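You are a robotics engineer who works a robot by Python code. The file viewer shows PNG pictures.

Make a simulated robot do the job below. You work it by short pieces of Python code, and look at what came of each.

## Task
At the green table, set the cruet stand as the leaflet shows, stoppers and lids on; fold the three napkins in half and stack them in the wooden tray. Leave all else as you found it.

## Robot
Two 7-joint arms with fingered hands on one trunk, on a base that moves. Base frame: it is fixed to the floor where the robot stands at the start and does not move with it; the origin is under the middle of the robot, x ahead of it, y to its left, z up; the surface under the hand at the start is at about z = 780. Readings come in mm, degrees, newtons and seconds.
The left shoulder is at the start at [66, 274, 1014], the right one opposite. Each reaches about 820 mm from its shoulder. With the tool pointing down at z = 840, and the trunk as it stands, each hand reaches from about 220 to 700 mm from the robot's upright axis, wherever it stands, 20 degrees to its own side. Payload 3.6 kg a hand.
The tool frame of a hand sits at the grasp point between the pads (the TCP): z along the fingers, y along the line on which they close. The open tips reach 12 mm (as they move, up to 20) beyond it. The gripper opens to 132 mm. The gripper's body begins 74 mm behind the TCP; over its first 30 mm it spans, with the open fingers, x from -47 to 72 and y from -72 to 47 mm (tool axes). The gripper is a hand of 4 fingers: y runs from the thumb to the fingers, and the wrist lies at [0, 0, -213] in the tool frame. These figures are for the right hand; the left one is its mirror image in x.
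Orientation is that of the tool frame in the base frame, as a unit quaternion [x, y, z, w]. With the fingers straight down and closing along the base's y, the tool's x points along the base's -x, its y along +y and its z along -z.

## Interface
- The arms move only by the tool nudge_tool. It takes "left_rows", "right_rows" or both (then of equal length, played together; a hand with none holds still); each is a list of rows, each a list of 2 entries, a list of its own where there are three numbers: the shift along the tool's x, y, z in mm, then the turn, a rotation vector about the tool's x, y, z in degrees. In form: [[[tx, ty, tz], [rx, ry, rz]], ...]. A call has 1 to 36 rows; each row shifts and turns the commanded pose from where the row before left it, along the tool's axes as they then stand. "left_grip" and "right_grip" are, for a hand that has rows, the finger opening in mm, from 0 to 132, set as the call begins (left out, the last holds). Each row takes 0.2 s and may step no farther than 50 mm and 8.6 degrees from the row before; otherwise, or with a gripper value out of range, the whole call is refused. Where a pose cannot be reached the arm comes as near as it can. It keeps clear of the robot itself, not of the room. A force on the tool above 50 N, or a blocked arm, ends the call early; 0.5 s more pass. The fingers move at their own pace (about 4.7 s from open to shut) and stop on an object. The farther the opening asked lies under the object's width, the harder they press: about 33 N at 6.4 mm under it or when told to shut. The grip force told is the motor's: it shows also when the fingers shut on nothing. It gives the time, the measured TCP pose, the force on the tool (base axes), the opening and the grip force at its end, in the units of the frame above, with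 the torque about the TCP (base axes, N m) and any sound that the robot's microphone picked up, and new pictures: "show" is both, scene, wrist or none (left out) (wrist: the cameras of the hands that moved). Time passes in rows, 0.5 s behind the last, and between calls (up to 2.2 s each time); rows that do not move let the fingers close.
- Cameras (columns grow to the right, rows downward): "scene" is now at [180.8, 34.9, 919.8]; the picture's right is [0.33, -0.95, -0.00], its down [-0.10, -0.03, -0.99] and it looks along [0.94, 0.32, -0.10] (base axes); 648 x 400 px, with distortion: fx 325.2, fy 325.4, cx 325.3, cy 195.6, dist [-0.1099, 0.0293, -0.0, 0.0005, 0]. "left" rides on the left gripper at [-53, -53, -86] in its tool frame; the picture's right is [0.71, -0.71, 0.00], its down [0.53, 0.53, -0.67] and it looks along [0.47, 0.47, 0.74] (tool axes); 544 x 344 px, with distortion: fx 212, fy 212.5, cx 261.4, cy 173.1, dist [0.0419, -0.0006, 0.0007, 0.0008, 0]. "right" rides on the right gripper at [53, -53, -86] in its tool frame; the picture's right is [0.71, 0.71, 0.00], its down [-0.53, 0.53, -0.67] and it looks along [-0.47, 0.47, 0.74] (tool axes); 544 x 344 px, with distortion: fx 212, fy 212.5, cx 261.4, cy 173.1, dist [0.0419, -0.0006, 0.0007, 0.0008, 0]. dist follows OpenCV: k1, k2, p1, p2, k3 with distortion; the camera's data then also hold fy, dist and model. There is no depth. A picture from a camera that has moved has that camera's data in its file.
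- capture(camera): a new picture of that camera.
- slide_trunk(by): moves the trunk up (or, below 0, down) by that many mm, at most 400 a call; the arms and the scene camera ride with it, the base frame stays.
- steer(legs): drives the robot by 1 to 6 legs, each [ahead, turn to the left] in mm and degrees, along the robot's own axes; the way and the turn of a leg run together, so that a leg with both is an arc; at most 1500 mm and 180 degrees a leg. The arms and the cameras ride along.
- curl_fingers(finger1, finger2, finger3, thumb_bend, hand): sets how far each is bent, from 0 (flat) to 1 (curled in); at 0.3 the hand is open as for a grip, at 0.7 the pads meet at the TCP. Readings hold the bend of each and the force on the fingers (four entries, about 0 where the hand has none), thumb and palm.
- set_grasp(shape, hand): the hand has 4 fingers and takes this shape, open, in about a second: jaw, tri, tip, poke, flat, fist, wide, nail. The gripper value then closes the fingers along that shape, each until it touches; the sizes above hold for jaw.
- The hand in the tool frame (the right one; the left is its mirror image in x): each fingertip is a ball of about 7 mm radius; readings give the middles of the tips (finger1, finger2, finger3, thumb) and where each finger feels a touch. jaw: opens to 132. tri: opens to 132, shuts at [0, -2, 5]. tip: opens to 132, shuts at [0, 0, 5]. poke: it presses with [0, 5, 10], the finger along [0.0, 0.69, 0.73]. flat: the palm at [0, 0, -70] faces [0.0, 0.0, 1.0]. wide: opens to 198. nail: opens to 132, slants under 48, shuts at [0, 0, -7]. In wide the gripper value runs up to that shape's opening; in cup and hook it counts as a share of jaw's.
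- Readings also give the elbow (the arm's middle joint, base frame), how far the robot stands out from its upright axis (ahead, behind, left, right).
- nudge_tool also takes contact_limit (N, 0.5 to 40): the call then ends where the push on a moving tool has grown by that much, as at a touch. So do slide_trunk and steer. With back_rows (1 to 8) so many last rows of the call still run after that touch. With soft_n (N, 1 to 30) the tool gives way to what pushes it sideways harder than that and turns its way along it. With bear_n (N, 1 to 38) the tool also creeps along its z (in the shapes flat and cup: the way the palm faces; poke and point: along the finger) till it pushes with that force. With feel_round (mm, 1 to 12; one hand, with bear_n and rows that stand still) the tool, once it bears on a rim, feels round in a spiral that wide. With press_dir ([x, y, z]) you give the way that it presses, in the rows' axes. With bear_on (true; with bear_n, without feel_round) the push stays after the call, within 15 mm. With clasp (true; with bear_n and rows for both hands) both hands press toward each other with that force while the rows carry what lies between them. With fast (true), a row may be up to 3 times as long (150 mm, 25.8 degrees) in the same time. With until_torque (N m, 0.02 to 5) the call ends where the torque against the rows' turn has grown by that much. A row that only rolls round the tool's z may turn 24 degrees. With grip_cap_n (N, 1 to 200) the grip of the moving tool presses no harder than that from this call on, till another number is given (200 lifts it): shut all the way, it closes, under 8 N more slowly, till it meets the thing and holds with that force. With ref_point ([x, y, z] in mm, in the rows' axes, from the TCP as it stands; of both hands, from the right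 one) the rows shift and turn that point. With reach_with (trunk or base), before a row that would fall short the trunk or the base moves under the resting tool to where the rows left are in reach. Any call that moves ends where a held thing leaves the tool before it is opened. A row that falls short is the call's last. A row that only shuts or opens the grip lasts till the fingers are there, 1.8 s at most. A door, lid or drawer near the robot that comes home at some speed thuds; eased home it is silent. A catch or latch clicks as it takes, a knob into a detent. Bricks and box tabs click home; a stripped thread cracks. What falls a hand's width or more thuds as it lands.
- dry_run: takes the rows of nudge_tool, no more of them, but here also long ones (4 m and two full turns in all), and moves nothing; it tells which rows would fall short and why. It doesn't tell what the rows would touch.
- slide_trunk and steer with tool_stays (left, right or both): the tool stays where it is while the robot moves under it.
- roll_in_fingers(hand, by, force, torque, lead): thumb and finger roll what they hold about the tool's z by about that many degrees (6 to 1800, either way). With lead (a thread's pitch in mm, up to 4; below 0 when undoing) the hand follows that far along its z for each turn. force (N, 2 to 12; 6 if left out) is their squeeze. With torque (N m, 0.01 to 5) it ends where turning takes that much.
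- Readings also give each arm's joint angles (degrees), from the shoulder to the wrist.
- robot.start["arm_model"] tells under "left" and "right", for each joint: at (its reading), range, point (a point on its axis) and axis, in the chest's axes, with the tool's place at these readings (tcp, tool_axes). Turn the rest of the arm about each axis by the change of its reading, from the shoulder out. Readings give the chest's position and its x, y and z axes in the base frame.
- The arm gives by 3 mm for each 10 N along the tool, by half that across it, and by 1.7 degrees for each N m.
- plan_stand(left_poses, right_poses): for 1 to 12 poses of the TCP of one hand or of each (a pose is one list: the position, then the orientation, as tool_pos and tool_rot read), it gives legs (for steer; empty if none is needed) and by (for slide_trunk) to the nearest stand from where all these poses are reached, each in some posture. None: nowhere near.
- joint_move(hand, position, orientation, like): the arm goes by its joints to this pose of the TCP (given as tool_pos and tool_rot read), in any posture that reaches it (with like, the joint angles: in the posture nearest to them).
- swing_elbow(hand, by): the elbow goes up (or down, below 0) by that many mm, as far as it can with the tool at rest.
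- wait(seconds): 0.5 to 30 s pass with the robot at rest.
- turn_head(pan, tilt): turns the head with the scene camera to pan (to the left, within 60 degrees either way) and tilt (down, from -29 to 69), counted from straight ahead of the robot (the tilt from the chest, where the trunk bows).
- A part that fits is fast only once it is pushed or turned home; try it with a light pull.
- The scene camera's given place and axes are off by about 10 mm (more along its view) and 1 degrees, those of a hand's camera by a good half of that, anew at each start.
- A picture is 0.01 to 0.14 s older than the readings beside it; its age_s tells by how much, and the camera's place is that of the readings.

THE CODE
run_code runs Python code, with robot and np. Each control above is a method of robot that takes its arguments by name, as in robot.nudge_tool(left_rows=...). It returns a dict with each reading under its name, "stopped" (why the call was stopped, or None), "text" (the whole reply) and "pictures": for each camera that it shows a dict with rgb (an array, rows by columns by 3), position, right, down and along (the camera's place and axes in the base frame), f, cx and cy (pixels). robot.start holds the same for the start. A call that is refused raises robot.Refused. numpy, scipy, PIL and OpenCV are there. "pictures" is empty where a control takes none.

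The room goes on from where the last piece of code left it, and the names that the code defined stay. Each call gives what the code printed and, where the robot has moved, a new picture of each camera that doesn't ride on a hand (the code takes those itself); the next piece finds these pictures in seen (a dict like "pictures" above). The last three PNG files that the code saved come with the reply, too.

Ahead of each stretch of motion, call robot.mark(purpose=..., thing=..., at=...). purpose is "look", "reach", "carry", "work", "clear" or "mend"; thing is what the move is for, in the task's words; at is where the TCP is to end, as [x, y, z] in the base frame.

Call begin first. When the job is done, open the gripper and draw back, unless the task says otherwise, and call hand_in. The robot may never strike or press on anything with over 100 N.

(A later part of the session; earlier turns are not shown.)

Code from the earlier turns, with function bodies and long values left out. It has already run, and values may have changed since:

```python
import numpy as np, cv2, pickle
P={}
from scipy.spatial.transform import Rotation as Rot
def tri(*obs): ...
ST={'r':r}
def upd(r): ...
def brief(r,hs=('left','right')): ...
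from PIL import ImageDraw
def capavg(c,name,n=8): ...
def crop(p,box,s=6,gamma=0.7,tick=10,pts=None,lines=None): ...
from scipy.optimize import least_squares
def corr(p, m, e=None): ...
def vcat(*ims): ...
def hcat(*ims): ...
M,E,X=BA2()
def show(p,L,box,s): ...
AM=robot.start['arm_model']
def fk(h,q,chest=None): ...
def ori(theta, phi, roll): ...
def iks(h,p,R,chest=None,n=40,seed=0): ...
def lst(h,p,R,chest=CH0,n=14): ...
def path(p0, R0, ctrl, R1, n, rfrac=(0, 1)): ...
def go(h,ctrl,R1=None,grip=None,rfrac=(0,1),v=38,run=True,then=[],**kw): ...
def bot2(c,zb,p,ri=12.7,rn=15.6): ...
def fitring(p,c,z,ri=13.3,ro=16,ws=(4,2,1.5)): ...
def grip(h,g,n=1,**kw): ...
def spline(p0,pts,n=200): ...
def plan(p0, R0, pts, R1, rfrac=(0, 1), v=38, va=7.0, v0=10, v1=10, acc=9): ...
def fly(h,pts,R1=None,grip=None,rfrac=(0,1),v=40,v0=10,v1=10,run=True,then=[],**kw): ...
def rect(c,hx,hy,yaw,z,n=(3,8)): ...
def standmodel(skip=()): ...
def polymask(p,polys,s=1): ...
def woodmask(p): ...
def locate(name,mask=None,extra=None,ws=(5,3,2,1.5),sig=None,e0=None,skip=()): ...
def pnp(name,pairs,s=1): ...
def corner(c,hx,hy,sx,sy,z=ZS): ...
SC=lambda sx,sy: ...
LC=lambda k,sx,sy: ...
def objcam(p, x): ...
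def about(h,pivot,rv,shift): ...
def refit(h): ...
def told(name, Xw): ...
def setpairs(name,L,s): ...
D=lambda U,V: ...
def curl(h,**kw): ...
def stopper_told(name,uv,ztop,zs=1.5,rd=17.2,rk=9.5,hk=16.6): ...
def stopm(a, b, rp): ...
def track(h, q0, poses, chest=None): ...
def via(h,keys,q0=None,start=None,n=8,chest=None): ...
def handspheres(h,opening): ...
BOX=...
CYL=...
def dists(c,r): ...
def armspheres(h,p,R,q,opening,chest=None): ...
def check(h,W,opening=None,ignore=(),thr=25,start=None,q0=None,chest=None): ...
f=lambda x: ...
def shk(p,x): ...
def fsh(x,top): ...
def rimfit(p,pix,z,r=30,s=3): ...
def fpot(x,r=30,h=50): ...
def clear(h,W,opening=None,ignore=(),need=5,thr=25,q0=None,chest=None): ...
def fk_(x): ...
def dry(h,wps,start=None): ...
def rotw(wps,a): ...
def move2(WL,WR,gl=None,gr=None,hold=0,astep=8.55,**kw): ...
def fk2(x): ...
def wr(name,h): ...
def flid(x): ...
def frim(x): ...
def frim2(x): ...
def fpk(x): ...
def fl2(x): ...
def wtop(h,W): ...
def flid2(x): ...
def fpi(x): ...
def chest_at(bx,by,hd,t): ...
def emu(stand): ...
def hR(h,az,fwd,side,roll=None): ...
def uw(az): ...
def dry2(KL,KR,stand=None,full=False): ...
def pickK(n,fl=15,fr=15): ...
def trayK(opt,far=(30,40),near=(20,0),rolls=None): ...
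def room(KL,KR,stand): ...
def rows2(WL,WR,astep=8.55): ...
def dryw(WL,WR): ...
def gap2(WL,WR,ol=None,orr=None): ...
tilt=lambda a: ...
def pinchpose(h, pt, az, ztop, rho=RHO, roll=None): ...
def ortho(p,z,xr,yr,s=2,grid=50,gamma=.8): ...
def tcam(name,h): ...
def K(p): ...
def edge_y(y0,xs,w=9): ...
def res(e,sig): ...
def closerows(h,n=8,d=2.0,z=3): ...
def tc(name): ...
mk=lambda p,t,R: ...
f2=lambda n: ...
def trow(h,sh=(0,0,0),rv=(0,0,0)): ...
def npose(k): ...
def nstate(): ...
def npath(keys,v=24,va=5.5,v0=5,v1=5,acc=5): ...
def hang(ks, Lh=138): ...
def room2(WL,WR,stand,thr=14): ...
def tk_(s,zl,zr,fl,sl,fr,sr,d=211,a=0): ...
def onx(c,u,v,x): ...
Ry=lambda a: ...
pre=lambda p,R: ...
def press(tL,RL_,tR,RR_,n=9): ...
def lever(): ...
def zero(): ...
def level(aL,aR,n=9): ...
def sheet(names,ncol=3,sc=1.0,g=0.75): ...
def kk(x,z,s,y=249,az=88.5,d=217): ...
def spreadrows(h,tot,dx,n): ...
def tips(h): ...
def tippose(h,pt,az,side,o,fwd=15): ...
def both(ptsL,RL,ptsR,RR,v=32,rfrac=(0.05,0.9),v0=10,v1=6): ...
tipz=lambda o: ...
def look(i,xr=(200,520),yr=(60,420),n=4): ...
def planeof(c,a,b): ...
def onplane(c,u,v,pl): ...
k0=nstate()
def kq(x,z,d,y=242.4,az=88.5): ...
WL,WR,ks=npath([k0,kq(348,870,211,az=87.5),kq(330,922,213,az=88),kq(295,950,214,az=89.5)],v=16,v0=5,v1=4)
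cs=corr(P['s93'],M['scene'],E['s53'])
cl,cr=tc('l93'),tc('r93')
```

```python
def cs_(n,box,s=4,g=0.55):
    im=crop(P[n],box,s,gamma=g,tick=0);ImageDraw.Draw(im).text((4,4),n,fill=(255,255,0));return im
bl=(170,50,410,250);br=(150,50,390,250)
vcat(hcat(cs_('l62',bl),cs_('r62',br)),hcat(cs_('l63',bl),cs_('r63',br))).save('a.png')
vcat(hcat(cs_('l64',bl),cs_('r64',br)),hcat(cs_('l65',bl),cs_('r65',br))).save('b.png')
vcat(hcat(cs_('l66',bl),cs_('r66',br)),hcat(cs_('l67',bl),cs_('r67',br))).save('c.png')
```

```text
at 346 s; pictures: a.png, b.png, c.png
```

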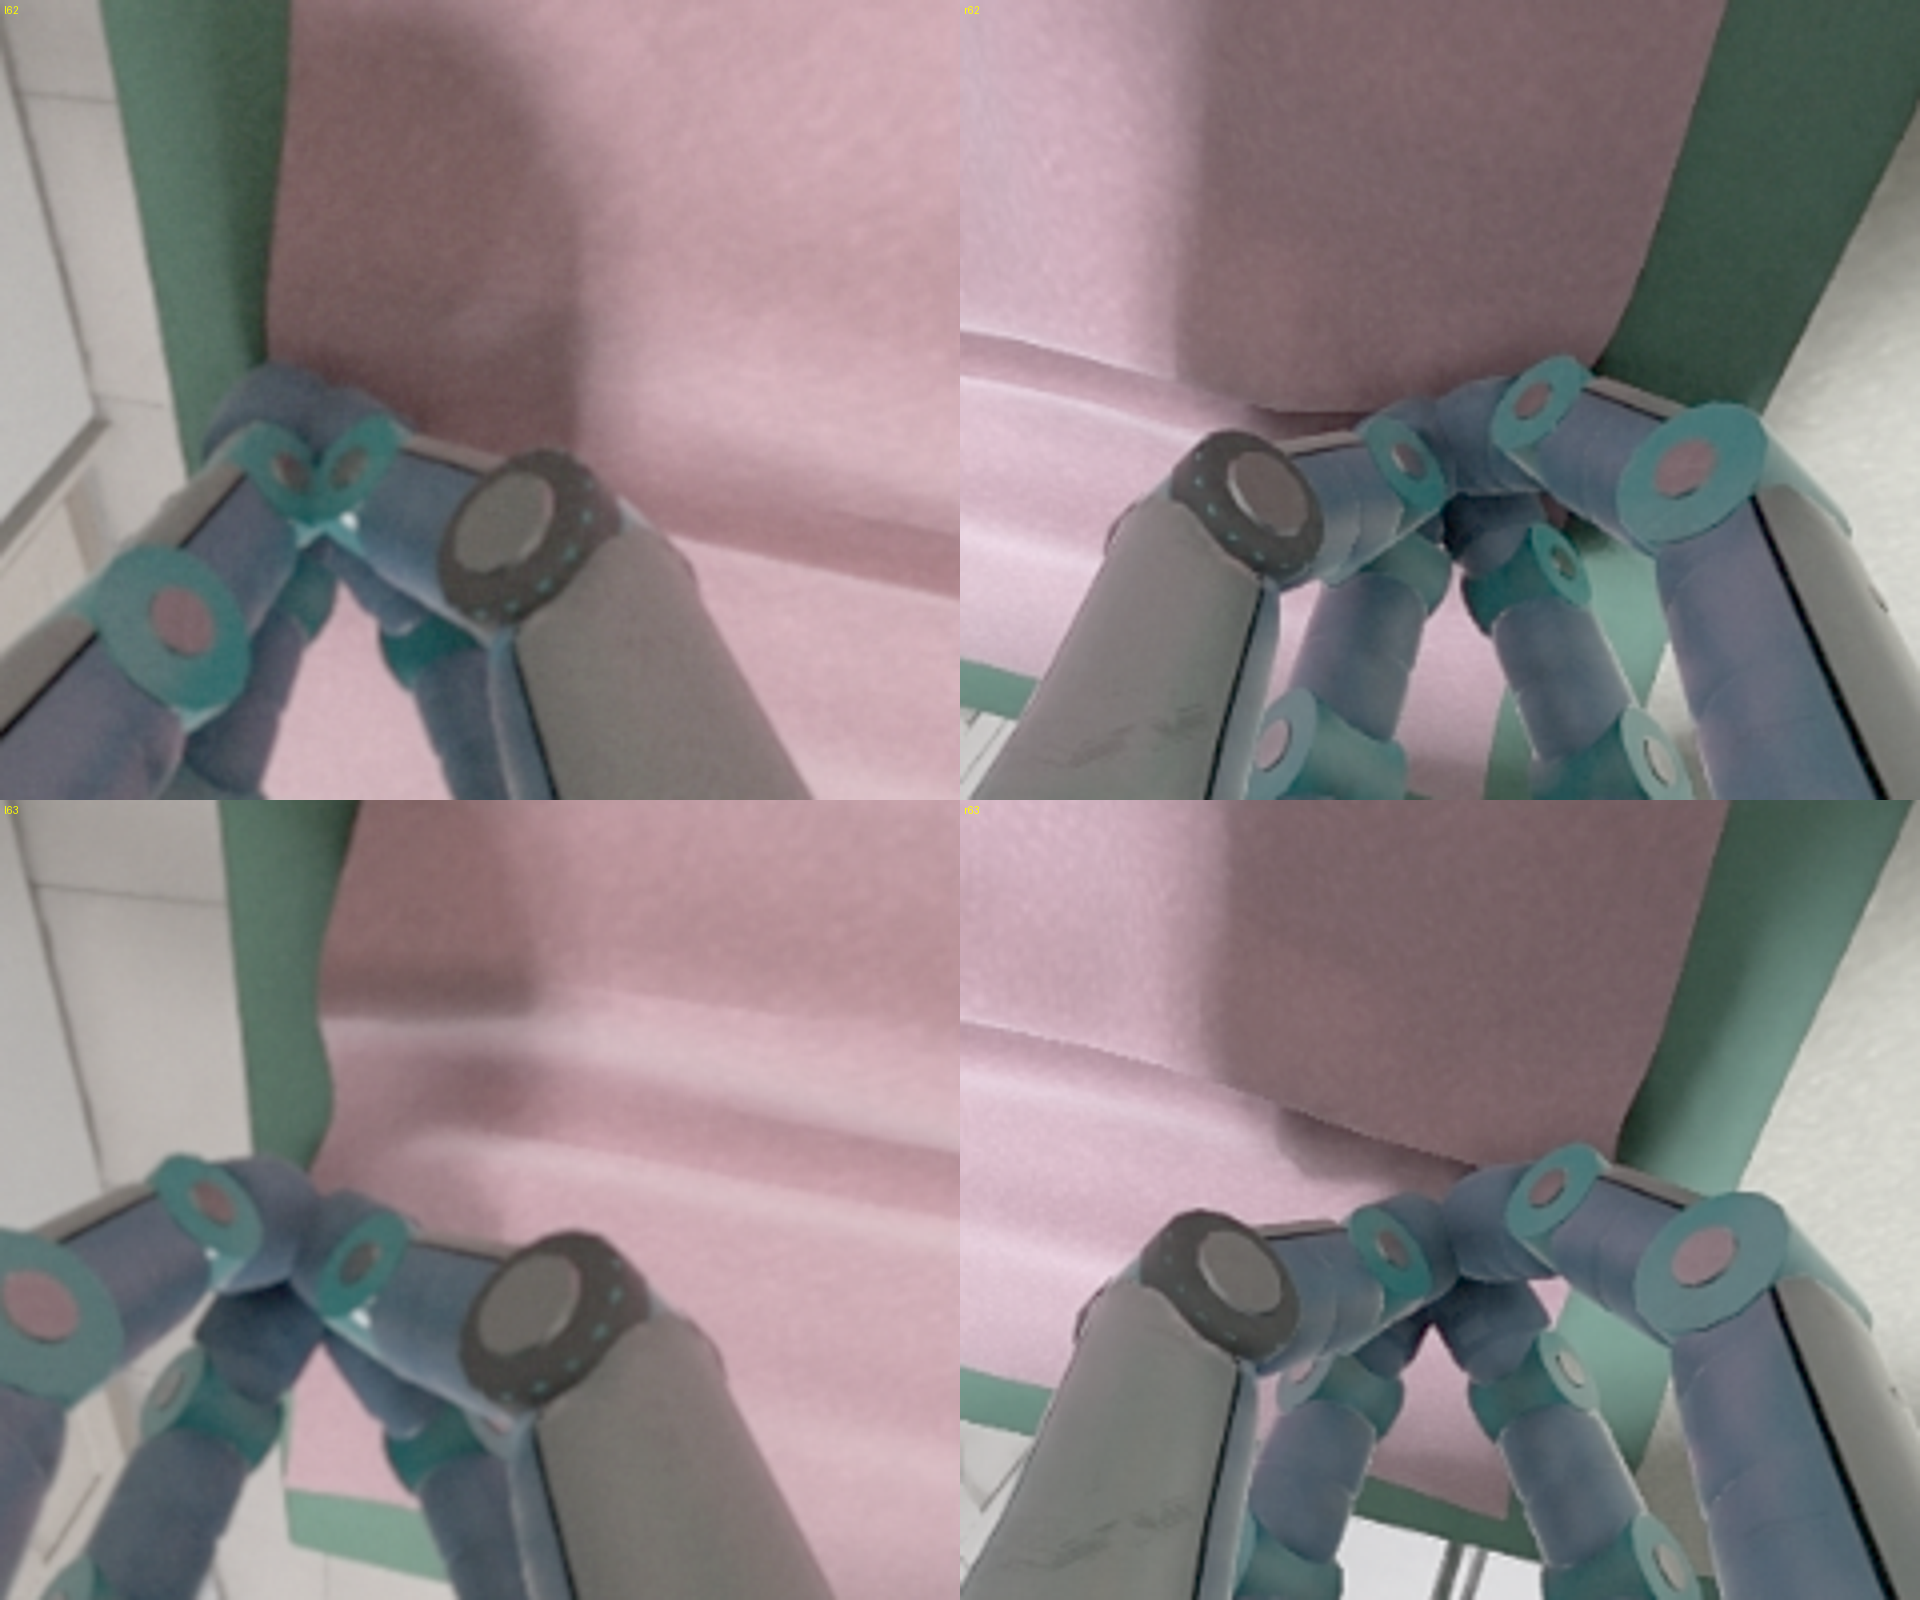

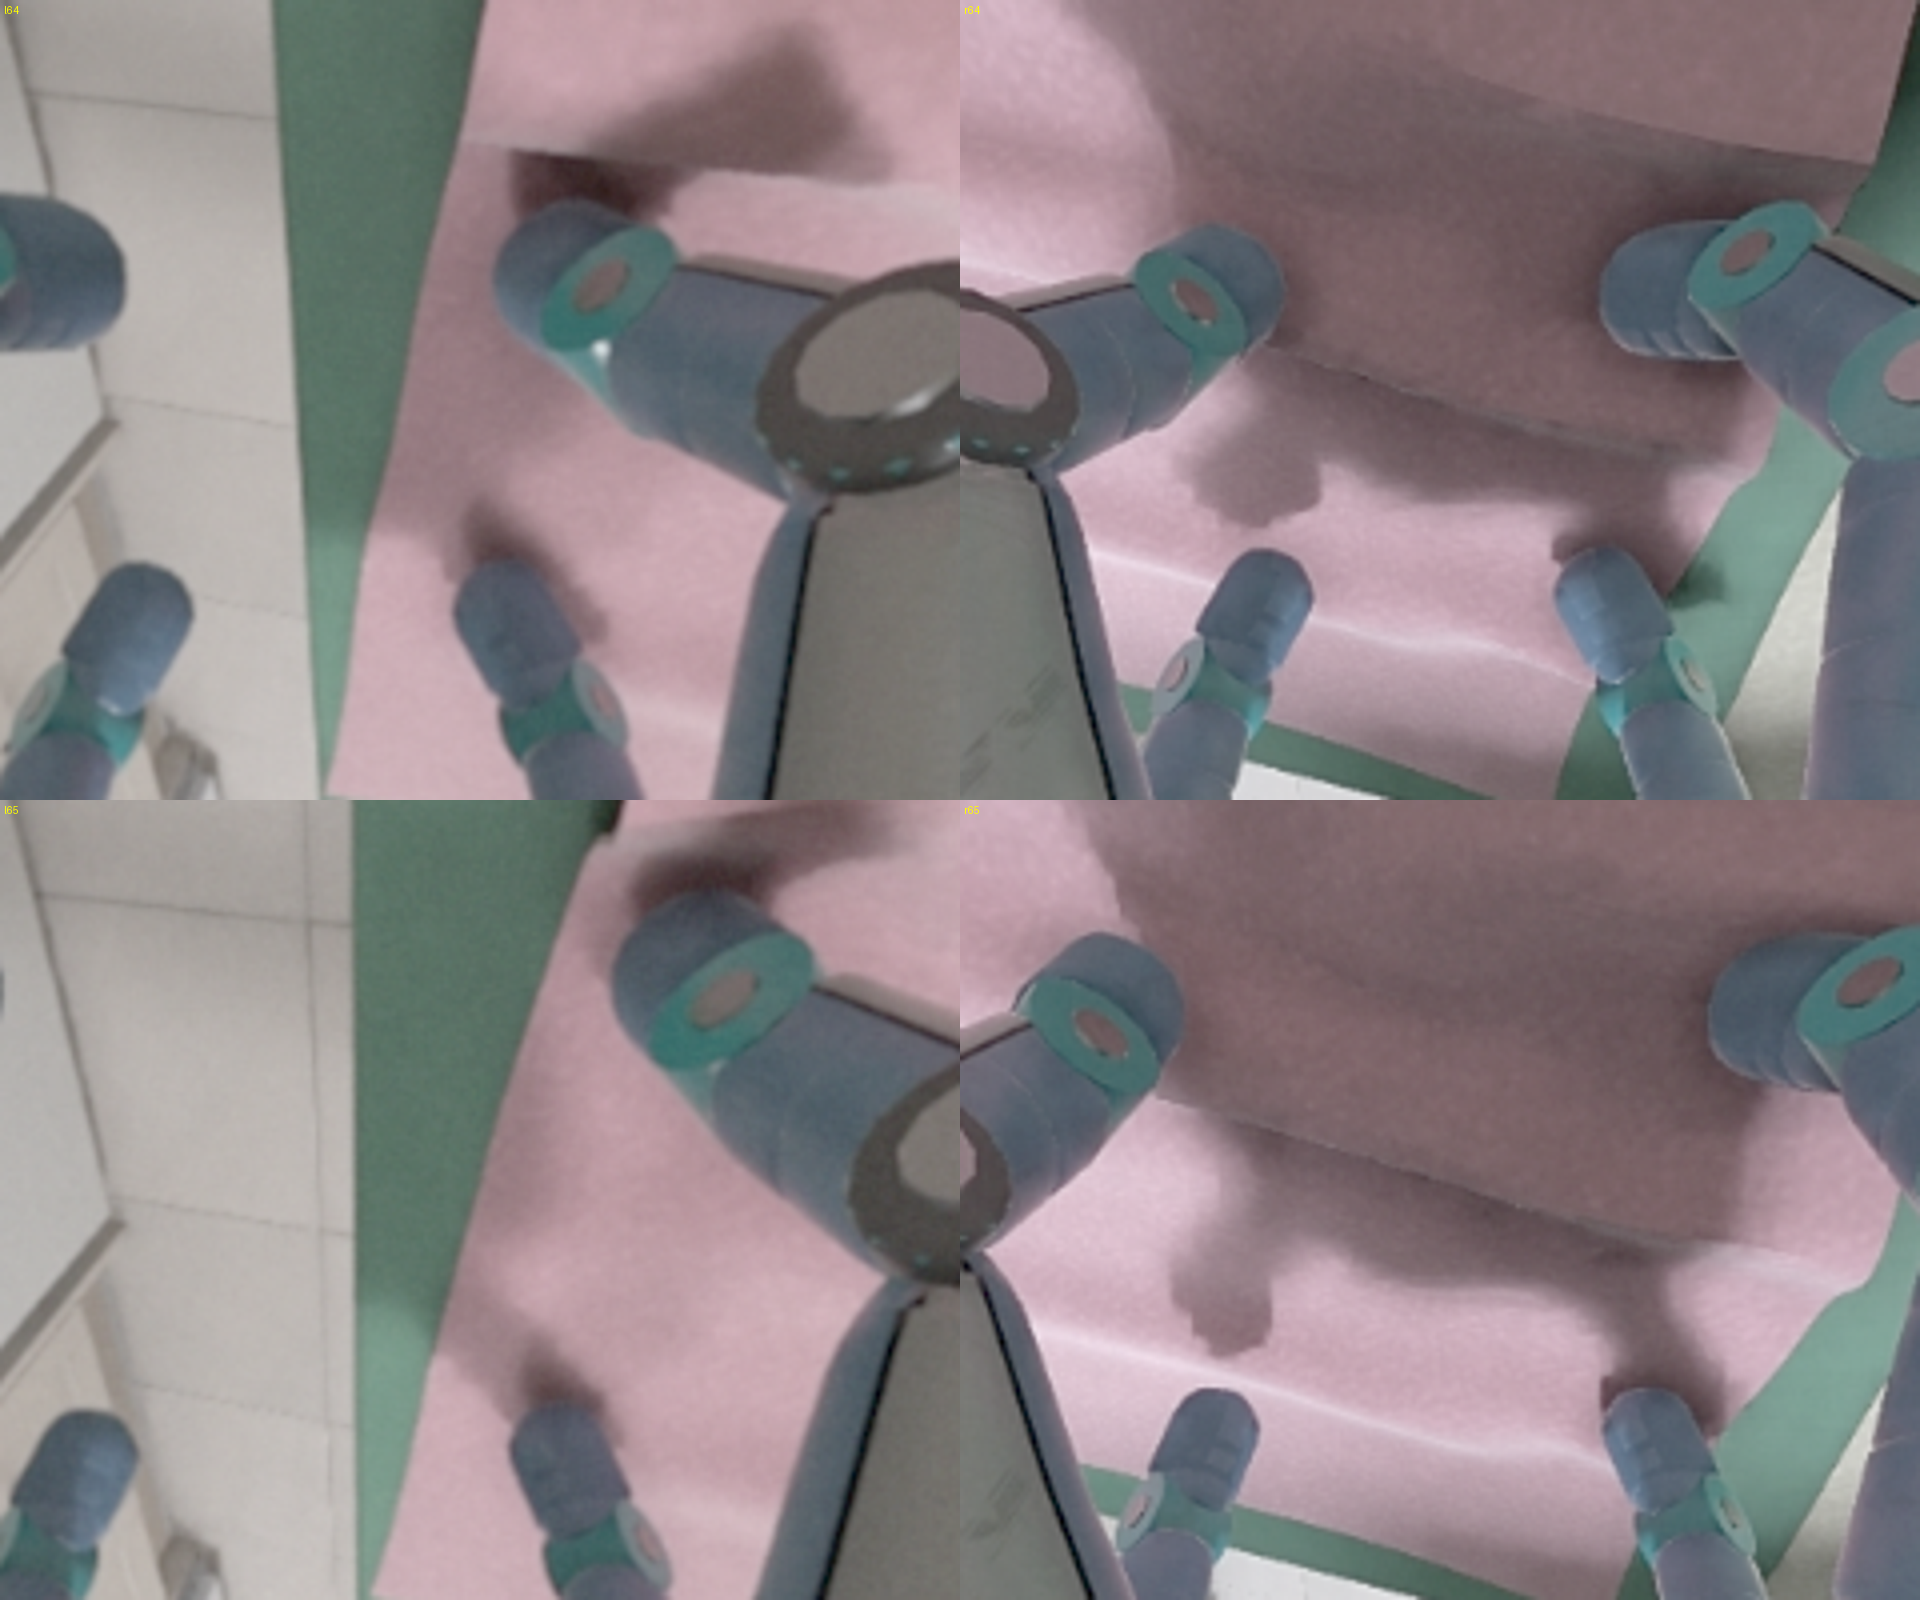

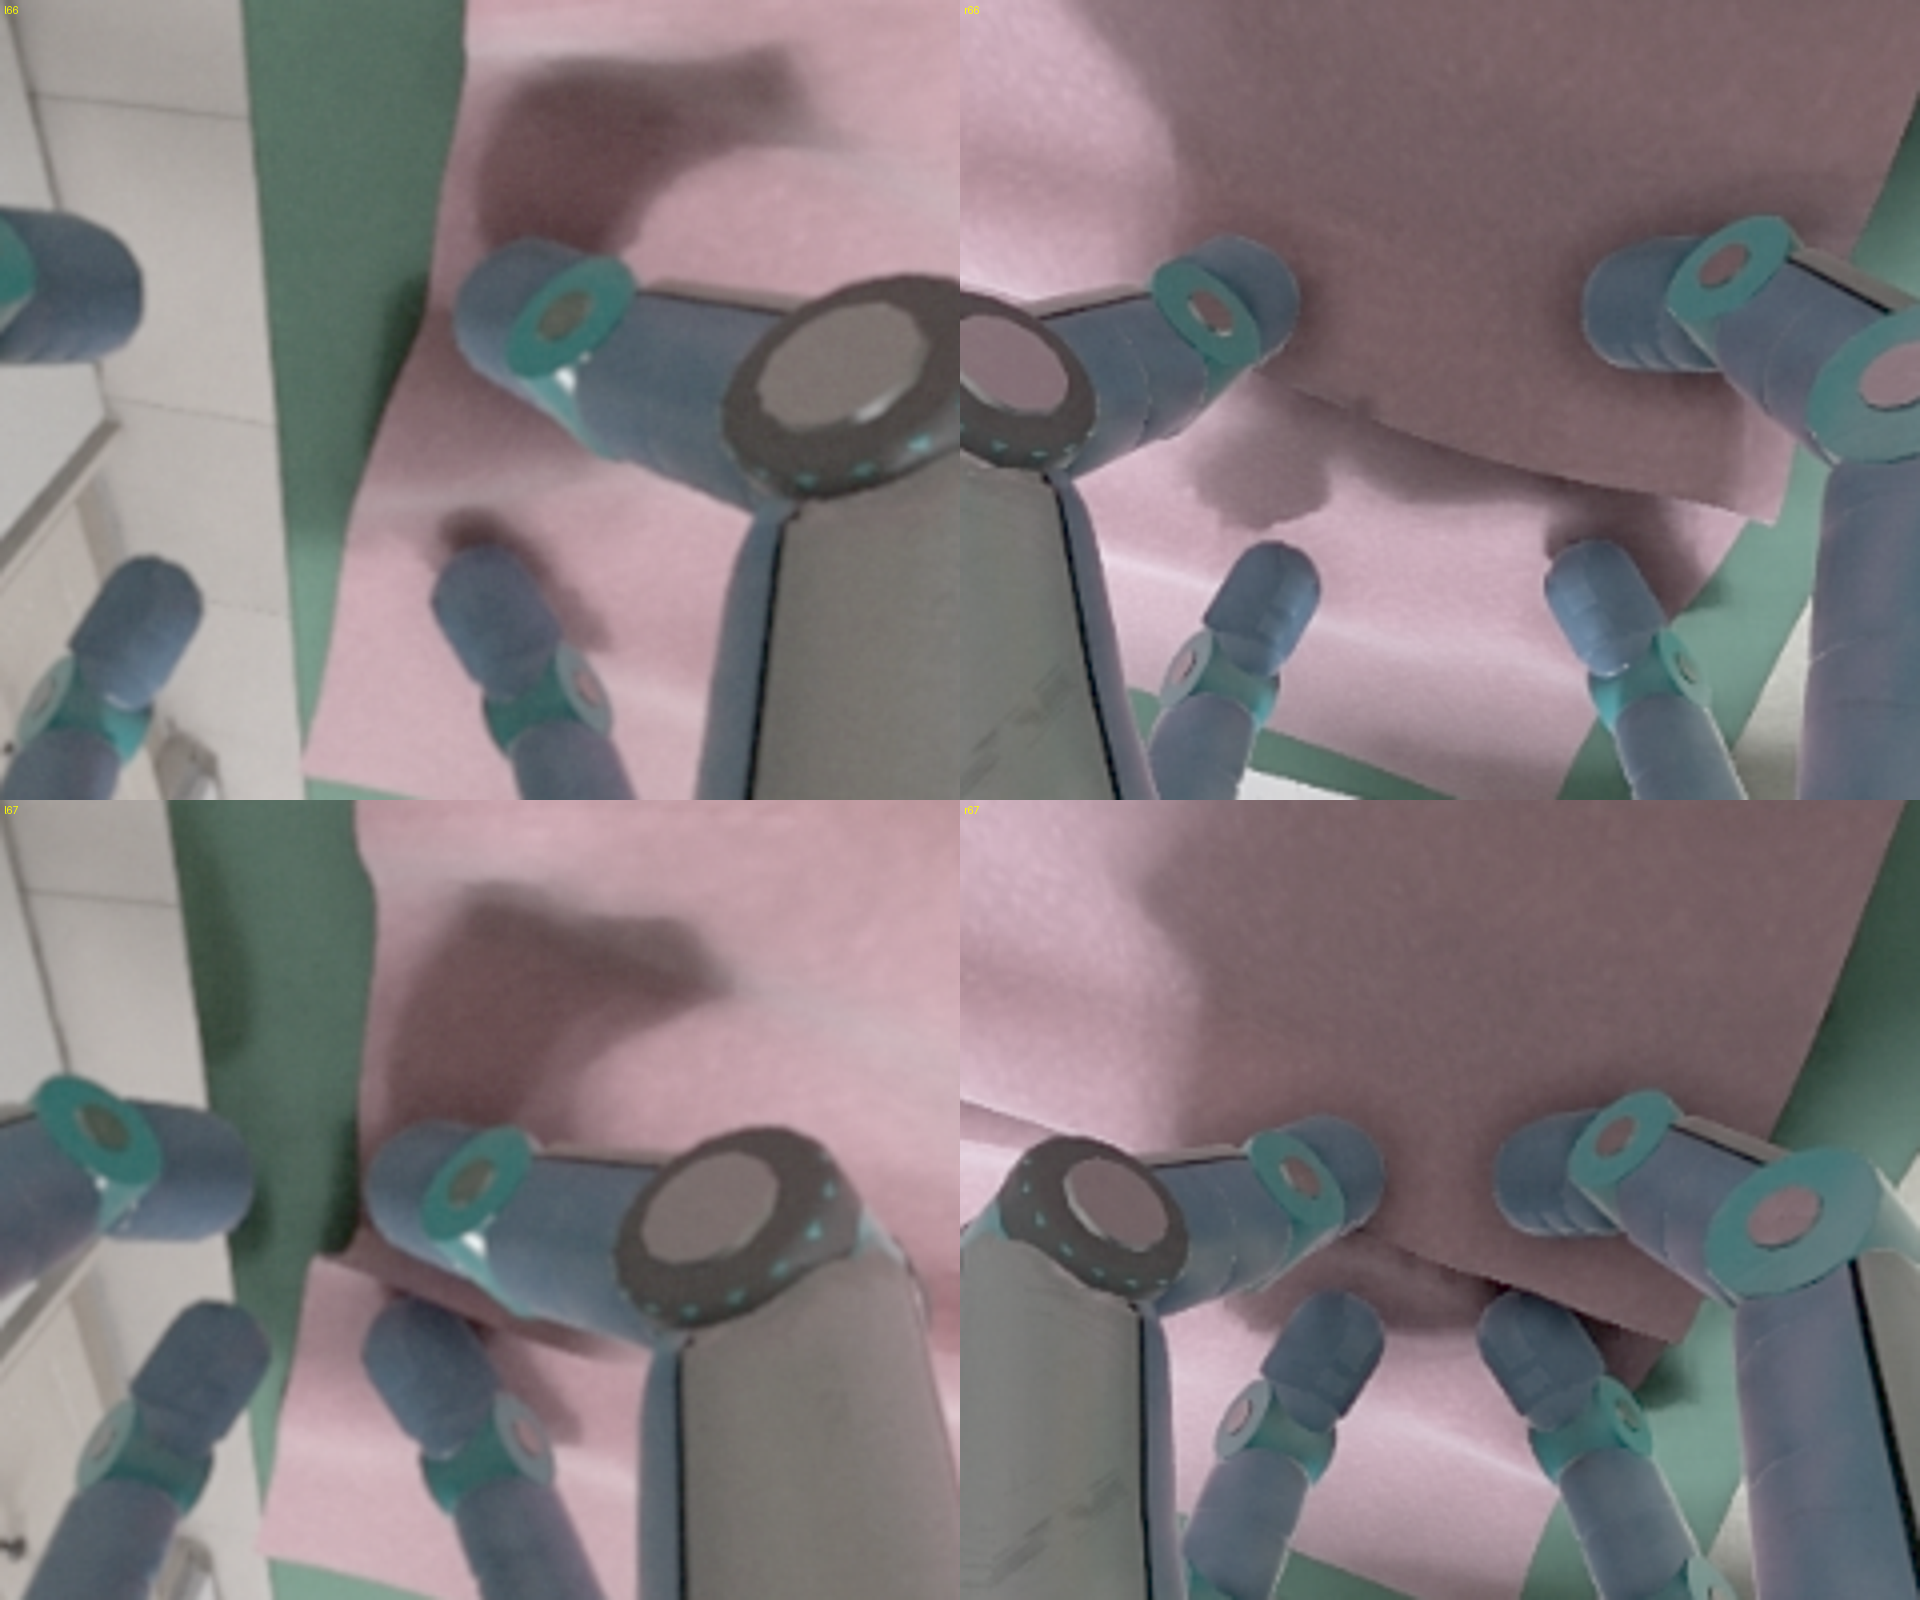

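```python
k0=nstate();BX,BY=-1.3,-8.9
def turned(k,dh):
    Q=Rot.from_euler('z',dh,degrees=True);c=Q.apply([k[0]-BX,k[1]-BY,0]);k=np.array(k,float);k[0]=c[0]+BX;k[1]=c[1]+BY;k[2]+=dh;return k
d0=213.5
for hd in(-20,-25):
  for sl,sr in((0,0),(-10,-10),(-25,-25)):
    kt=turned(k0,hd-9.7)
    keys=[kt,[392,-70,28,d0,948,962,22,-30,15,0],[455,-185,2,d0,945,966,25,-50,17,-5],tk_(-58,940,962,25,-50,20,-10,d0,10),tk_(-60,912,934,25,-46,20,-10,d0,10),tk_(-28,893,912,25,-38,20,(-10+sr)/2,d0,10),tk_(0,872,887,24,-28+sl*.3,20,sr,d0,10),tk_(44,830,836,22,-8+sl*.8,20,sr,d0,10),tk_(58,814,815,20,sl,20,sr,d0,10)]
    WL,WR,ks=npath(keys,v=28)
    st=(BX,BY,hd,107)
    print(hd,sl,sr,len(WL),kt.round(0),room2(WL,WR,st),hang(ks,150))
    print('   ',dry2(WL,WR,st))
```

```text
-20 0 0 33 [381.  63.  60. 213. 950. 950.  15.   0.  15.  -0.] [('l', {'shelf': (-19, 'fore', 19), 'leaflet': (3, 'fore', 19), 'tray': (5, 'finger', 32)}, np.float64(0.0), [89.0, 18.0, -92.0, 43.0, -95.0, 63.0, -75.0]), ('r', {'tray': (6, 'finger', 32)}, np.float64(0.0), [79.0, 12.0, -73.0, 85.0, 56.0, -84.0, -61.0])] {'stand': (4, 8), 'tray': (0, 11), 'wall': (24, 32)}
    every row is in reach
-20 -10 -10 31 [381.  63.  60. 213. 950. 950.  15.   0.  15.  -0.] [('l', {'shelf': (-19, 'fore', 19), 'leaflet': (3, 'fore', 19), 'tray': (3, 'finger', 30)}, np.float64(0.0), [87.0, 26.0, -90.0, 53.0, -95.0, 56.0, -71.0]), ('r', {'tray': (4, 'finger', 30)}, np.float64(0.0), [83.0, 6.0, -76.0, 78.0, 56.0, -90.0, -62.0])] {'stand': (4, 8), 'tray': (0, 11), 'wall': (24, 30)}
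    every row is in reach
-20 -25 -25 31 [381.  63.  60. 213. 950. 950.  15.   0.  15.  -0.] [('l', {'shelf': (-19, 'fore', 19), 'leaflet': (3, 'fore', 19), 'tray': (-2, 'finger', 30), 'wall': (14, 'finger', 30)}, np.float64(0.0), [81.0, 35.0, -85.0, 62.0, -94.0, 43.0, -71.0]), ('r', {'tray': (-1, 'finger', 30)}, np.float64(0.0), [88.0, -3.0, -82.0, 66.0, 57.0, -98.0, -65.0])] {'stand': (4, 8), 'tray': (0, 11), 'wall': (24, 30)}
    every row is in reach
-25 0 0 32 [386.  29.  55. 213. 950. 950.  15.   0.  15.  -0.] [('l', {'shelf': (-32, 'fore', 19), 'leaflet': (-10, 'fore', 19), 'tray': (5, 'finger', 31)}, np.float64(0.0), [90.0, 29.0, -97.0, 57.0, -95.0, 62.0, -66.0]), ('r', {'tray': (6, 'finger', 31)}, np.float64(0.0), [81.0, 6.0, -73.0, 78.0, 57.0, -82.0, -65.0])] {'stand': (0, 8), 'tray': (0, 9), 'wall': (24, 31)}
    every row is in reach
-25 -10 -10 31 [386.  29.  55. 213. 950. 950.  15.   0.  15.  -0.] [('l', {'shelf': (-33, 'fore', 19), 'leaflet': (-10, 'fore', 19), 'tray': (3, 'finger', 30)}, np.float64(0.0), [88.0, 36.0, -94.0, 64.0, -96.0, 53.0, -63.0]), ('r', {'tray': (4, 'finger', 30)}, np.float64(0.0), [85.0, 0.0, -77.0, 72.0, 57.0, -87.0, -66.0])] {'stand': (0, 8), 'tray': (0, 10), 'wall': (24, 30)}
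    every row is in reach
-25 -25 -25 30 [386.  29.  55. 213. 950. 950.  15.   0.  15.  -0.] [('l', {'shelf': (-32, 'fore', 19), 'leaflet': (-10, 'fore', 19), 'tray': (-2, 'finger', 29), 'wall': (14, 'finger', 29)}, np.float64(0.0), [82.0, 44.0, -90.0, 72.0, -95.0, 40.0, -63.0]), ('r', {'tray': (-1, 'finger', 29)}, np.float64(0.0), [90.0, -10.0, -82.0, 58.0, 57.0, -94.0, -70.0])] {'stand': (0, 8), 'tray': (0, 9), 'wall': (24, 29)}
    right hand would fall short: row 27, 28, 29, 30 (row 27: the arm would meet the robot's body; short by 9.0 mm and 0.0 degrees
at 346 s; pictures: scene
```

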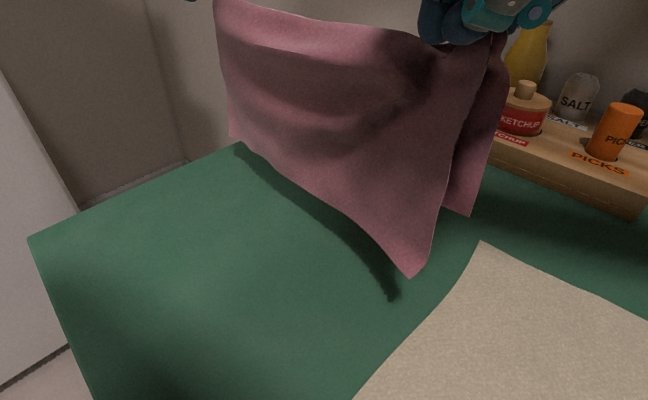

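```python
print(BOX,CYL)
def armtrace(h,W,stand,q0=None):
    cp,cR=chest_at(*stand);ch=(cp,cR.as_matrix().T);q=ST['r'][h+'_joint angles'] if q0 is None else q0
    T=track(h,q,[w[:2] for w in W],ch)
    for i,((q,e),w) in enumerate(zip(T,W)):
        c,r_,nm=armspheres(h,np.array(w[0]),w[1],q,8,ch);ds=dists(c,r_);j=np.argmin(ds['shelf'])
        if i%2==0:print(i,w[0].round(0),'wr',(w[0]+w[1].apply([0,0,-213])).round(0),'el',fk(h,q,ch)[0][3].round(0),'shelf',round(ds['shelf'][j]),nm[j],q.round(0),round(e,1))
hd=-20;kt=turned(k0,hd-9.7);sl=sr=0
keys=[kt,[392,-70,28,d0,948,962,22,-30,15,0],[455,-185,2,d0,945,966,25,-50,17,-5],tk_(-58,940,962,25,-50,20,-10,d0,10),tk_(-60,912,934,25,-46,20,-10,d0,10),tk_(-28,893,912,25,-38,20,(-10+sr)/2,d0,10),tk_(0,872,887,24,-28+sl*.3,20,sr,d0,10),tk_(44,830,836,22,-8+sl*.8,20,sr,d0,10),tk_(58,814,815,20,sl,20,sr,d0,10)]
WL,WR,ks=npath(keys,v=28);armtrace('left',WL,(BX,BY,hd,107))
# how the real arm has placed its elbow so far, against my least-change guess
for n in['l53','l57','l58','s57','s58','s80','s81','s83','s88','s93']:
    if n in P and 'state' in P[n]:s=P[n]['state'];print(n,s['left_tool_pos'],s['left_elbow'],s['left_joint angles'],s['chest position'])
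```

```text
{'shelf': ([498, -342, 1118], [720, 184, 1140]), 'leaflet': ([505, -310, 1140], [720, 140, 1450]), 'brL': ([634, 118, 1070], [720, 142, 1120]), 'brR': ([634, -302, 1070], [720, -278, 1120]), 'wall': ([709, -2000, 0], [900, 2000, 2500]), 'stand': ([501, 0, 700], [692, 294, 809.5]), 'table': ([110, -432, 740], [709, 388, 779.5]), 'table2': ([110, -1200, 740], [709, -436, 781])} {'vin': (653, 251.7, 25, 866), 'vinn': (653, 251.7, 17, 914), 'vink': (653, 251.7, 9.5, 931), 'oil': (651.5, 172, 25, 866), 'oiln': (651, 172, 17, 914), 'sal': (651.3, 98.4, 18, 861), 'oilk': (651, 172, 9.5, 931), 'pep': (651.4, 34.5, 18, 861), 'tar': (562, 241.8, 30, 839.5), 'ket': (561.4, 143.9, 30, 840), 'l1': (562, 241.8, 32, 844), 'l1k': (562, 241.8, 9.5, 861), 'l2': (561.6, 144.4, 32, 844), 'l2k': (561.6, 144.4, 9.5, 861), 'pik': (561, 49, 14, 863)}
0 [431. 151. 953.] wr [ 401.  104. 1159.] el [ 400.  392. 1181.] shelf 43 cam [ 89.  75. -74. 132. -86.  98.  20.] 0.0
2 [436. 137. 953.] wr [ 392.   95. 1157.] el [ 406.  383. 1180.] shelf 44 cam [ 89.  73. -74. 133. -89.  97.  20.] 0.0
4 [444. 110. 953.] wr [ 379.   80. 1153.] el [ 415.  366. 1178.] shelf 45 cam [ 90.  70. -74. 134. -95.  96.  20.] 0.0
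6 [456.  69. 952.] wr [ 366.   62. 1145.] el [ 426.  344. 1172.] shelf 42 cam [  90.   65.  -75.  134. -104.   93.   19.] 0.0
8 [468.  23. 951.] wr [ 360.   46. 1133.] el [ 434.  324. 1163.] shelf 42 cam [  89.   61.  -75.  133. -115.   89.   17.] 0.0
10 [481. -26. 950.] wr [ 363.   30. 1118.] el [ 441.  307. 1150.] shelf 42 cam [  88.   57.  -76.  130. -124.   82.   14.] 0.0
12 [499. -75. 949.] wr [ 380.   15. 1101.] el [ 445.  296. 1133.] shelf 31 fore [  85.   54.  -77.  125. -134.   72.   10.] 0.0
14 [ 523. -126.  947.] wr [ 412.   -3. 1082.] el [ 448.  283. 1114.] shelf 19 fore [  82.   51.  -76.  117. -140.   59.    5.] 0.0
16 [ 553. -173.  946.] wr [ 456.  -29. 1070.] el [ 450.  258. 1106.] shelf 5 fore [  83.   46.  -77.  104. -137.   45.   -5.] 0.0
18 [ 596. -207.  945.] wr [ 513.  -55. 1069.] el [ 451.  224. 1113.] shelf -15 fore [  86.   40.  -81.   87. -122.   33.  -22.] 0.0
20 [ 644. -235.  942.] wr [ 571.  -78. 1066.] el [ 446.  181. 1096.] shelf -13 fore [ 86.  32. -77.  65. -98.  30. -55.] 0.0
22 [ 648. -223.  901.] wr [ 573.  -86. 1046.] el [ 443.  168. 1091.] shelf -2 fore [ 86.  29. -80.  62. -98.  34. -58.] 0.0
24 [ 652. -188.  879.] wr [ 577.  -80. 1046.] el [ 445.  172. 1100.] shelf -8 fore [ 87.  31. -84.  62. -98.  42. -60.] 0.0
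26 [ 655. -163.  857.] wr [ 579.  -88. 1041.] el [ 442.  159. 1102.] shelf -8 fore [ 89.  28. -87.  59. -97.  50. -64.] 0.0
28 [ 658. -144.  837.] wr [ 582. -100. 1031.] el [ 436.  140. 1099.] shelf -2 fore [ 89.  25. -90.  53. -97.  56. -68.] 0.0
30 [ 659. -132.  824.] wr [ 585. -112. 1022.] el [ 429.  122. 1093.] shelf 6 fore [ 90.  21. -92.  47. -96.  61. -72.] 0.0
32 [ 660. -127.  817.] wr [ 588. -119. 1017.] el [ 424.  109. 1088.] shelf 11 fore [ 89.  18. -92.  43. -95.  63. -75.] 0.0
l53 [440.4, 356.4, 822.7] [165.0, 549.0, 1036.9] [72.1, 72.4, -63.2, 117.5, -107.5, 78.2, -71.8] [21.2, -6.8, 1020.1]
l57 [555.8, 51.3, 859.5] [323.9, 324.9, 1034.1] [92.5, 23.5, -66.3, 74.6, -101.2, 77.5, -110.0] [21.3, -6.7, 1020.1]
s57 [555.8, 51.3, 859.5] [323.9, 324.9, 1034.1] [92.5, 23.5, -66.3, 74.6, -101.2, 77.5, -110.0] [21.3, -6.7, 1020.1]
s58 [558.3, 50.5, 831.8] [325.2, 317.0, 1022.2] [91.1, 21.4, -68.0, 71.5, -101.8, 76.5, -111.3] [21.2, -6.7, 1020.0]
s80 [433.7, 358.7, 793.7] [220.0, 493.9, 1064.9] [69.4, 53.7, -75.0, 96.8, -109.7, 88.5, 1.6] [10.7, -8.8, 1099.7]
s81 [188.6, 356.0, 979.4] [122.0, 549.9, 1201.1] [90.6, 82.0, -74.4, 139.4, -63.3, 105.8, 18.3] [11.0, -8.4, 1100.6]
s83 [421.3, 357.3, 799.1] [224.1, 495.0, 1098.1] [77.6, 56.5, -85.6, 100.4, -103.7, 83.4, 6.4] [11.5, -8.2, 1095.8]
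s88 [353.0, 375.3, 799.5] [176.9, 533.0, 1103.9] [73.2, 66.9, -84.6, 116.7, -107.4, 83.3, 9.7] [10.3, -8.9, 1096.0]
s93 [292.7, 348.6, 953.2] [146.1, 542.0, 1182.9] [88.5, 77.1, -73.3, 133.5, -84.5, 98.0, 19.8] [11.7, -8.1, 1095.1]
at 346 s; pictures: none, as the robot has not moved
```

```python
def swung(h,q0,p,R,dz,ch):
    rg=np.array(AM[h]['range']);q=np.array(q0,float);z0=fk(h,q,ch)[0][3][2]
    for t in np.linspace(.25,1,4):
        qa=q.copy()
        def f(x):
            pts,Rt=fk(h,x,ch);return np.r_[pts[7]-p,200*(R.inv()*Rot.from_matrix(Rt)).as_rotvec(),.2*(pts[3][2]-z0-dz*t),.003*(x-qa)]
        q=least_squares(f,np.clip(q,rg[:,0]+.01,rg[:,1]-.01),bounds=(rg[:,0],rg[:,1]),max_nfev=40).x
    return q
def CH(stand):cp,cR=chest_at(*stand);return (cp,cR.as_matrix().T)
st=(BX,BY,-20,107);T=track('left',ST['r']['left_joint angles'],[w[:2] for w in WL],CH(st))
for dz in(-60,-100):
    q=swung('left',T[12][0],WL[12][0],WL[12][1],dz,CH(st));print('swing',dz);armtrace('left',WL[12:],st,q)
print('trunk 50');armtrace('left',WL,(BX,BY,-20,50));print(dry2(WL,WR,(BX,BY,-20,50)))
```

```text
swing -60
0 [499. -75. 949.] wr [ 380.   15. 1101.] el [ 443.  296. 1073.] shelf 38 cam [  73.   50.  -62.  125. -136.   81.    1.] 0.0
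2 [ 523. -126.  947.] wr [ 412.   -3. 1082.] el [ 443.  284. 1057.] shelf 34 cam [  71.   47.  -62.  116. -141.   67.   -6.] 0.0
4 [ 553. -173.  946.] wr [ 456.  -29. 1070.] el [ 445.  260. 1052.] shelf 8 wrist [  72.   42.  -63.  104. -138.   53.  -16.] 0.0
6 [ 596. -207.  945.] wr [ 513.  -55. 1069.] el [ 447.  226. 1062.] shelf 3 wrist [  76.   37.  -65.   87. -125.   43.  -32.] 0.0
8 [ 644. -235.  942.] wr [ 571.  -78. 1066.] el [ 442.  181. 1061.] shelf 8 fore [  79.   29.  -63.   65. -107.   38.  -58.] 0.0
10 [ 648. -223.  901.] wr [ 573.  -86. 1046.] el [ 440.  170. 1059.] shelf 19 fore [  79.   27.  -67.   62. -108.   42.  -60.] 0.0
12 [ 652. -188.  879.] wr [ 577.  -80. 1046.] el [ 442.  176. 1068.] shelf 12 fore [  81.   29.  -70.   62. -108.   49.  -63.] 0.0
14 [ 655. -163.  857.] wr [ 579.  -88. 1041.] el [ 441.  164. 1073.] shelf 11 fore [  82.   27.  -74.   59. -107.   57.  -66.] 0.0
16 [ 658. -144.  837.] wr [ 582. -100. 1031.] el [ 436.  146. 1074.] shelf 14 fore [  84.   24.  -77.   53. -108.   62.  -70.] 0.0
18 [ 659. -132.  824.] wr [ 585. -112. 1022.] el [ 429.  127. 1072.] shelf 19 fore [  85.   21.  -79.   47. -107.   66.  -73.] 0.0
20 [ 660. -127.  817.] wr [ 588. -119. 1017.] el [ 424.  114. 1069.] shelf 23 fore [  85.   18.  -80.   43. -107.   68.  -76.] 0.0
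swing -100
0 [499. -75. 949.] wr [ 380.   15. 1101.] el [ 437.  291. 1033.] shelf 38 cam [  65.   46.  -53.  125. -139.   87.   -5.] 0.0
2 [ 523. -126.  947.] wr [ 412.   -3. 1082.] el [ 435.  279. 1020.] shelf 34 cam [  64.   43.  -54.  116. -142.   72.  -13.] 0.0
4 [ 553. -173.  946.] wr [ 456.  -29. 1070.] el [ 437.  255. 1018.] shelf 9 wrist [  66.   39.  -54.  103. -139.   58.  -23.] 0.0
6 [ 596. -207.  945.] wr [ 513.  -55. 1069.] el [ 441.  222. 1030.] shelf 4 wrist [  70.   34.  -56.   86. -128.   49.  -38.] 0.0
8 [ 644. -235.  942.] wr [ 571.  -78. 1066.] el [ 437.  177. 1040.] shelf 9 wrist [  75.   27.  -54.   65. -112.   43.  -61.] 0.0
10 [ 648. -223.  901.] wr [ 573.  -86. 1046.] el [ 435.  168. 1038.] shelf 28 fore [  75.   25.  -58.   61. -114.   46.  -63.] 0.0
12 [ 652. -188.  879.] wr [ 577.  -80. 1046.] el [ 439.  175. 1047.] shelf 26 fore [  77.   27.  -62.   62. -114.   54.  -65.] 0.0
14 [ 655. -163.  857.] wr [ 579.  -88. 1041.] el [ 438.  164. 1054.] shelf 23 fore [  79.   26.  -65.   59. -114.   61.  -68.] 0.0
16 [ 658. -144.  837.] wr [ 582. -100. 1031.] el [ 433.  147. 1057.] shelf 25 fore [  80.   23.  -69.   53. -115.   66.  -71.] 0.0
18 [ 659. -132.  824.] wr [ 585. -112. 1022.] el [ 427.  128. 1057.] shelf 29 fore [  82.   20.  -71.   47. -114.   70.  -75.] 0.0
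20 [ 660. -127.  817.] wr [ 588. -119. 1017.] el [ 422.  115. 1057.] shelf 31 fore [  82.   17.  -72.   43. -114.   71.  -77.] 0.0
trunk 50
0 [431. 151. 953.] wr [ 401.  104. 1159.] el [ 398.  393. 1148.] shelf 43 cam [ 96.  78. -69. 131. -77. 104.  18.] 0.0
2 [436. 137. 953.] wr [ 392.   95. 1157.] el [ 404.  384. 1148.] shelf 44 cam [ 97.  76. -68. 132. -80. 103.  18.] 0.0
4 [444. 110. 953.] wr [ 379.   80. 1153.] el [ 413.  367. 1147.] shelf 45 cam [ 97.  73. -68. 133. -85. 101.  18.] 0.0
6 [456.  69. 952.] wr [ 366.   62. 1145.] el [ 425.  345. 1143.] shelf 42 cam [ 98.  68. -69. 134. -94.  98.  17.] 0.0
8 [468.  23. 951.] wr [ 360.   46. 1133.] el [ 434.  325. 1135.] shelf 42 cam [  97.   64.  -69.  133. -104.   93.   15.] 0.0
10 [481. -26. 950.] wr [ 363.   30. 1118.] el [ 442.  308. 1123.] shelf 42 fore [  95.   60.  -70.  131. -114.   86.   11.] 0.0
12 [499. -75. 949.] wr [ 380.   15. 1101.] el [ 449.  296. 1105.] shelf 30 fore [  92.   57.  -71.  127. -124.   76.    7.] 0.0
14 [ 523. -126.  947.] wr [ 412.   -3. 1082.] el [ 454.  284. 1084.] shelf 22 fore [  89.   53.  -71.  119. -131.   64.    1.] 0.0
16 [ 553. -173.  946.] wr [ 456.  -29. 1070.] el [ 457.  261. 1071.] shelf 8 wrist [  88.   49.  -71.  107. -129.   51.   -9.] 0.0
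18 [ 596. -207.  945.] wr [ 513.  -55. 1069.] el [ 459.  229. 1070.] shelf 2 wrist [  90.   43.  -73.   90. -117.   41.  -27.] 0.0
20 [ 644. -235.  942.] wr [ 571.  -78. 1066.] el [ 456.  187. 1056.] shelf 9 fore [  89.   35.  -70.   69. -100.   38.  -53.] 0.0
22 [ 648. -223.  901.] wr [ 573.  -86. 1046.] el [ 454.  178. 1053.] shelf 22 fore [  90.   33.  -73.   67. -101.   42.  -56.] 0.0
24 [ 652. -188.  879.] wr [ 577.  -80. 1046.] el [ 455.  183. 1062.] shelf 16 fore [  91.   35.  -77.   67. -100.   50.  -59.] 0.0
26 [ 655. -163.  857.] wr [ 579.  -88. 1041.] el [ 453.  171. 1066.] shelf 14 elbow [ 93.  33. -80.  64. -99.  58. -63.] 0.0
28 [ 658. -144.  837.] wr [ 582. -100. 1031.] el [ 449.  155. 1066.] shelf 16 elbow [ 94.  30. -84.  60. -99.  64. -66.] 0.0
30 [ 659. -132.  824.] wr [ 585. -112. 1022.] el [ 445.  138. 1063.] shelf 22 fore [ 94.  27. -86.  55. -99.  68. -70.] 0.0
32 [ 660. -127.  817.] wr [ 588. -119. 1017.] el [ 441.  127. 1060.] shelf 26 fore [ 95.  25. -86.  52. -98.  71. -72.] 0.0
every row is in reach
at 346 s; pictures: scene
```

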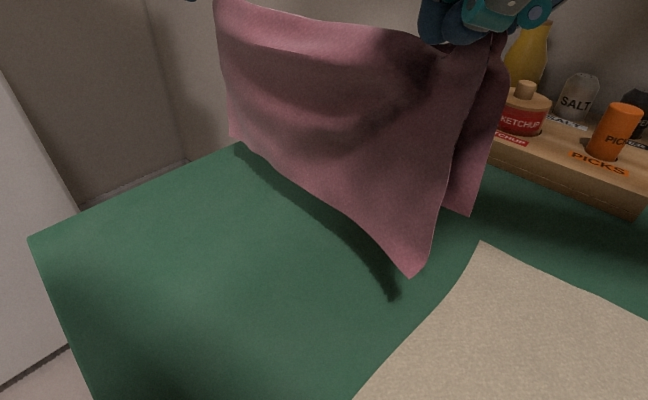

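```python
def moved(k,st0,st1):
    Q=Rot.from_euler('z',st1[2]-st0[2],degrees=True);c=Q.apply([k[0]-st0[0],k[1]-st0[1],0]);k=np.array(k,float);k[0]=c[0]+st1[0];k[1]=c[1]+st1[1];k[2]+=st1[2]-st0[2];k[4:6]+=st1[3]-st0[3];return k
def traykeys(kt,dz=20,S=-58,fl=30):
    return [kt,[385,-70,28,d0,946,946+dz*.7,24,-34,15,0],[452,-185,2,d0,940,940+dz,fl,S,17,-5],tk_(-58,934,934+dz,fl,S,20,-10,d0,10),tk_(-60,912,912+dz,fl,S+6,20,-10,d0,10),tk_(-28,893,893+dz*.9,fl,-43,20,-6,d0,10),tk_(0,872,872+dz*.7,fl,-33,20,-3,d0,10),tk_(44,830,830+dz*.3,fl,-14,20,0,d0,10),tk_(58,814,815,fl,-5,20,0,d0,10)]
def minclear(h,W,st,names=('shelf','leaflet','brL','brR'),q0=None):
    ch=CH(st);T=track(h,ST['r'][h+'_joint angles'] if q0 is None else q0,[w[:2] for w in W],ch);b=(1e9,)
    for i,((q,e),w) in enumerate(zip(T,W)):
        c,r_,nm=armspheres(h,np.array(w[0]),w[1],q,8,ch);ds=dists(c,r_)
        for n in names:
            j=np.argmin(ds[n])
            if ds[n][j]<b[0]:b=(round(float(ds[n][j])),n,nm[j],i)
    return b,round(float(max(e for _,e in T)),1),int(min(q[3] for q,e in T))
for bx in(0,-30,-55):
  for hd in(-12,-20):
    for t in(70,107):
        st=(bx,-9,hd,t);kt=moved(k0,(BX,BY,9.7,t),st);WL,WR,ks=npath(traykeys(kt),v=40,va=7)
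        print(st,minclear('left',WL,st),dry2(WL[:36],WR[:36],st)[:110])
```

```text
(0, -9, -12, 70) ((19, 'shelf', 'fore', 22), 0.1, 48) every row is in reach
(0, -9, -12, 107) ((7, 'shelf', 'fore', 18), 0.2, 41) every row is in reach
(0, -9, -20, 70) ((-16, 'shelf', 'fore', 22), 0.0, 66) every row is in reach
(0, -9, -20, 107) ((-37, 'shelf', 'fore', 20), 0.1, 61) every row is in reach
(-30, -9, -12, 70) ((29, 'shelf', 'fore', 17), 0.1, 29) every row is in reach
(-30, -9, -12, 107) ((19, 'shelf', 'fore', 17), 2.2, 11) every row is in reach
(-30, -9, -20, 70) ((9, 'shelf', 'fore', 22), 0.1, 56) every row is in reach
(-30, -9, -20, 107) ((-7, 'shelf', 'fore', 17), 0.2, 50) every row is in reach
(-55, -9, -12, 70) ((34, 'shelf', 'fore', 17), 9.3, 11) left hand would fall short: row 27, 28 (row 27: the arm is stretched; short by 7.0 mm and 3.0 degrees
(-55, -9, -12, 107) ((30, 'shelf', 'fore', 17), 17.8, 11) left hand would fall short: row 20, 27, 28 (row 20: the arm is stretched; short by 11.0 mm and 2.0 degrees
(-55, -9, -20, 70) ((27, 'shelf', 'fore', 17), 0.1, 45) every row is in reach
(-55, -9, -20, 107) ((19, 'shelf', 'fore', 17), 0.1, 36) every row is in reach
at 346 s; pictures: scene
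```

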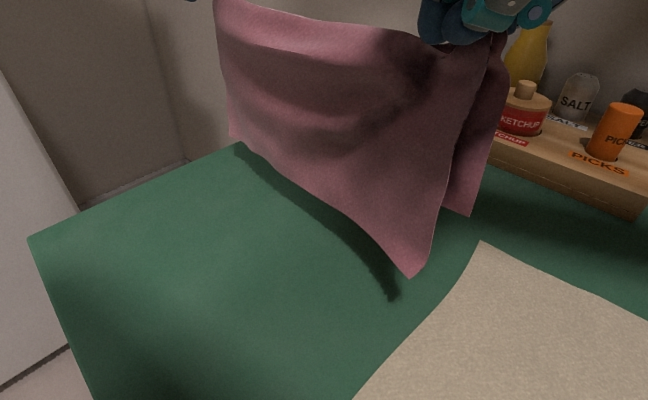

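```python
st=(-51,-5,-18.3,107);kt=moved(k0,(BX,BY,9.7,107),st);print(kt.round(0))
robot.mark(purpose='carry',thing='pink napkin',at=[round(float(v)) for v in npose(kt)[0][0]])
r=upd(robot.steer(legs=[[-50,-28]]));brief(r);print(r['robot x, y, heading'],r['chest position'])
r=upd(robot.turn_head(pan=-2,tilt=24))
look(94,None,n=2);print(nstate(),tips('left'),tips('right'))
```

```text
[329.  78.  62. 213. 950. 950.  15.   0.  15.  -0.]
t 348.4 stopped stopped in leg 1: the held thing left the tool; the commanded pose is now the measured one
left [368.2, 225.8, 953.5] [-0.188, 0.973, 0.11, 0.073] F [1.1, 0.7, 0.4] T [-0.11, 0.17, 0.04] open 0.0 g 0.0 ff [0.0, 0.0, 0.0, 0.0, 0.1, 0.1] q [88.6, 76.7, -73.3, 133.3, -84.4, 98.1, 20.0] elb [309.1, 461.1, 1183.0]
right [290.2, 23.3, 956.0] [0.82, -0.557, -0.024, -0.127] F [0.3, 0.3, 0.2] T [-0.07, 0.05, 0.02] open 0.0 g 9.1 ff [0.1, 0.1, 0.1, 0.0, 0.0, 0.0] q [88.6, 15.3, -59.6, 106.5, 82.2, -90.9, -108.3] elb [259.1, -307.0, 1093.9]
['stopped in leg 1: the held thing left the tool; the commanded pose is now the measured one']
[-37.1, 4.0, -12.9] [-28.3, 6.1, 1095.2]
[329.31 126.92  66.67 216.65 950.24 949.93  15.18   0.19  14.86  -0.04] [[381.3 230.  951.2]
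 [372.2 223.4 955.6]
 [363.9 224.  947.1]
 [375.6 217.6 948.2]] [[291.4  15.  951.2]
 [279.3  24.1 952.5]
 [284.6  33.2 949.3]
 [290.8  29.3 950.3]]
at 352 s; pictures: scene, h.png, s.png
```

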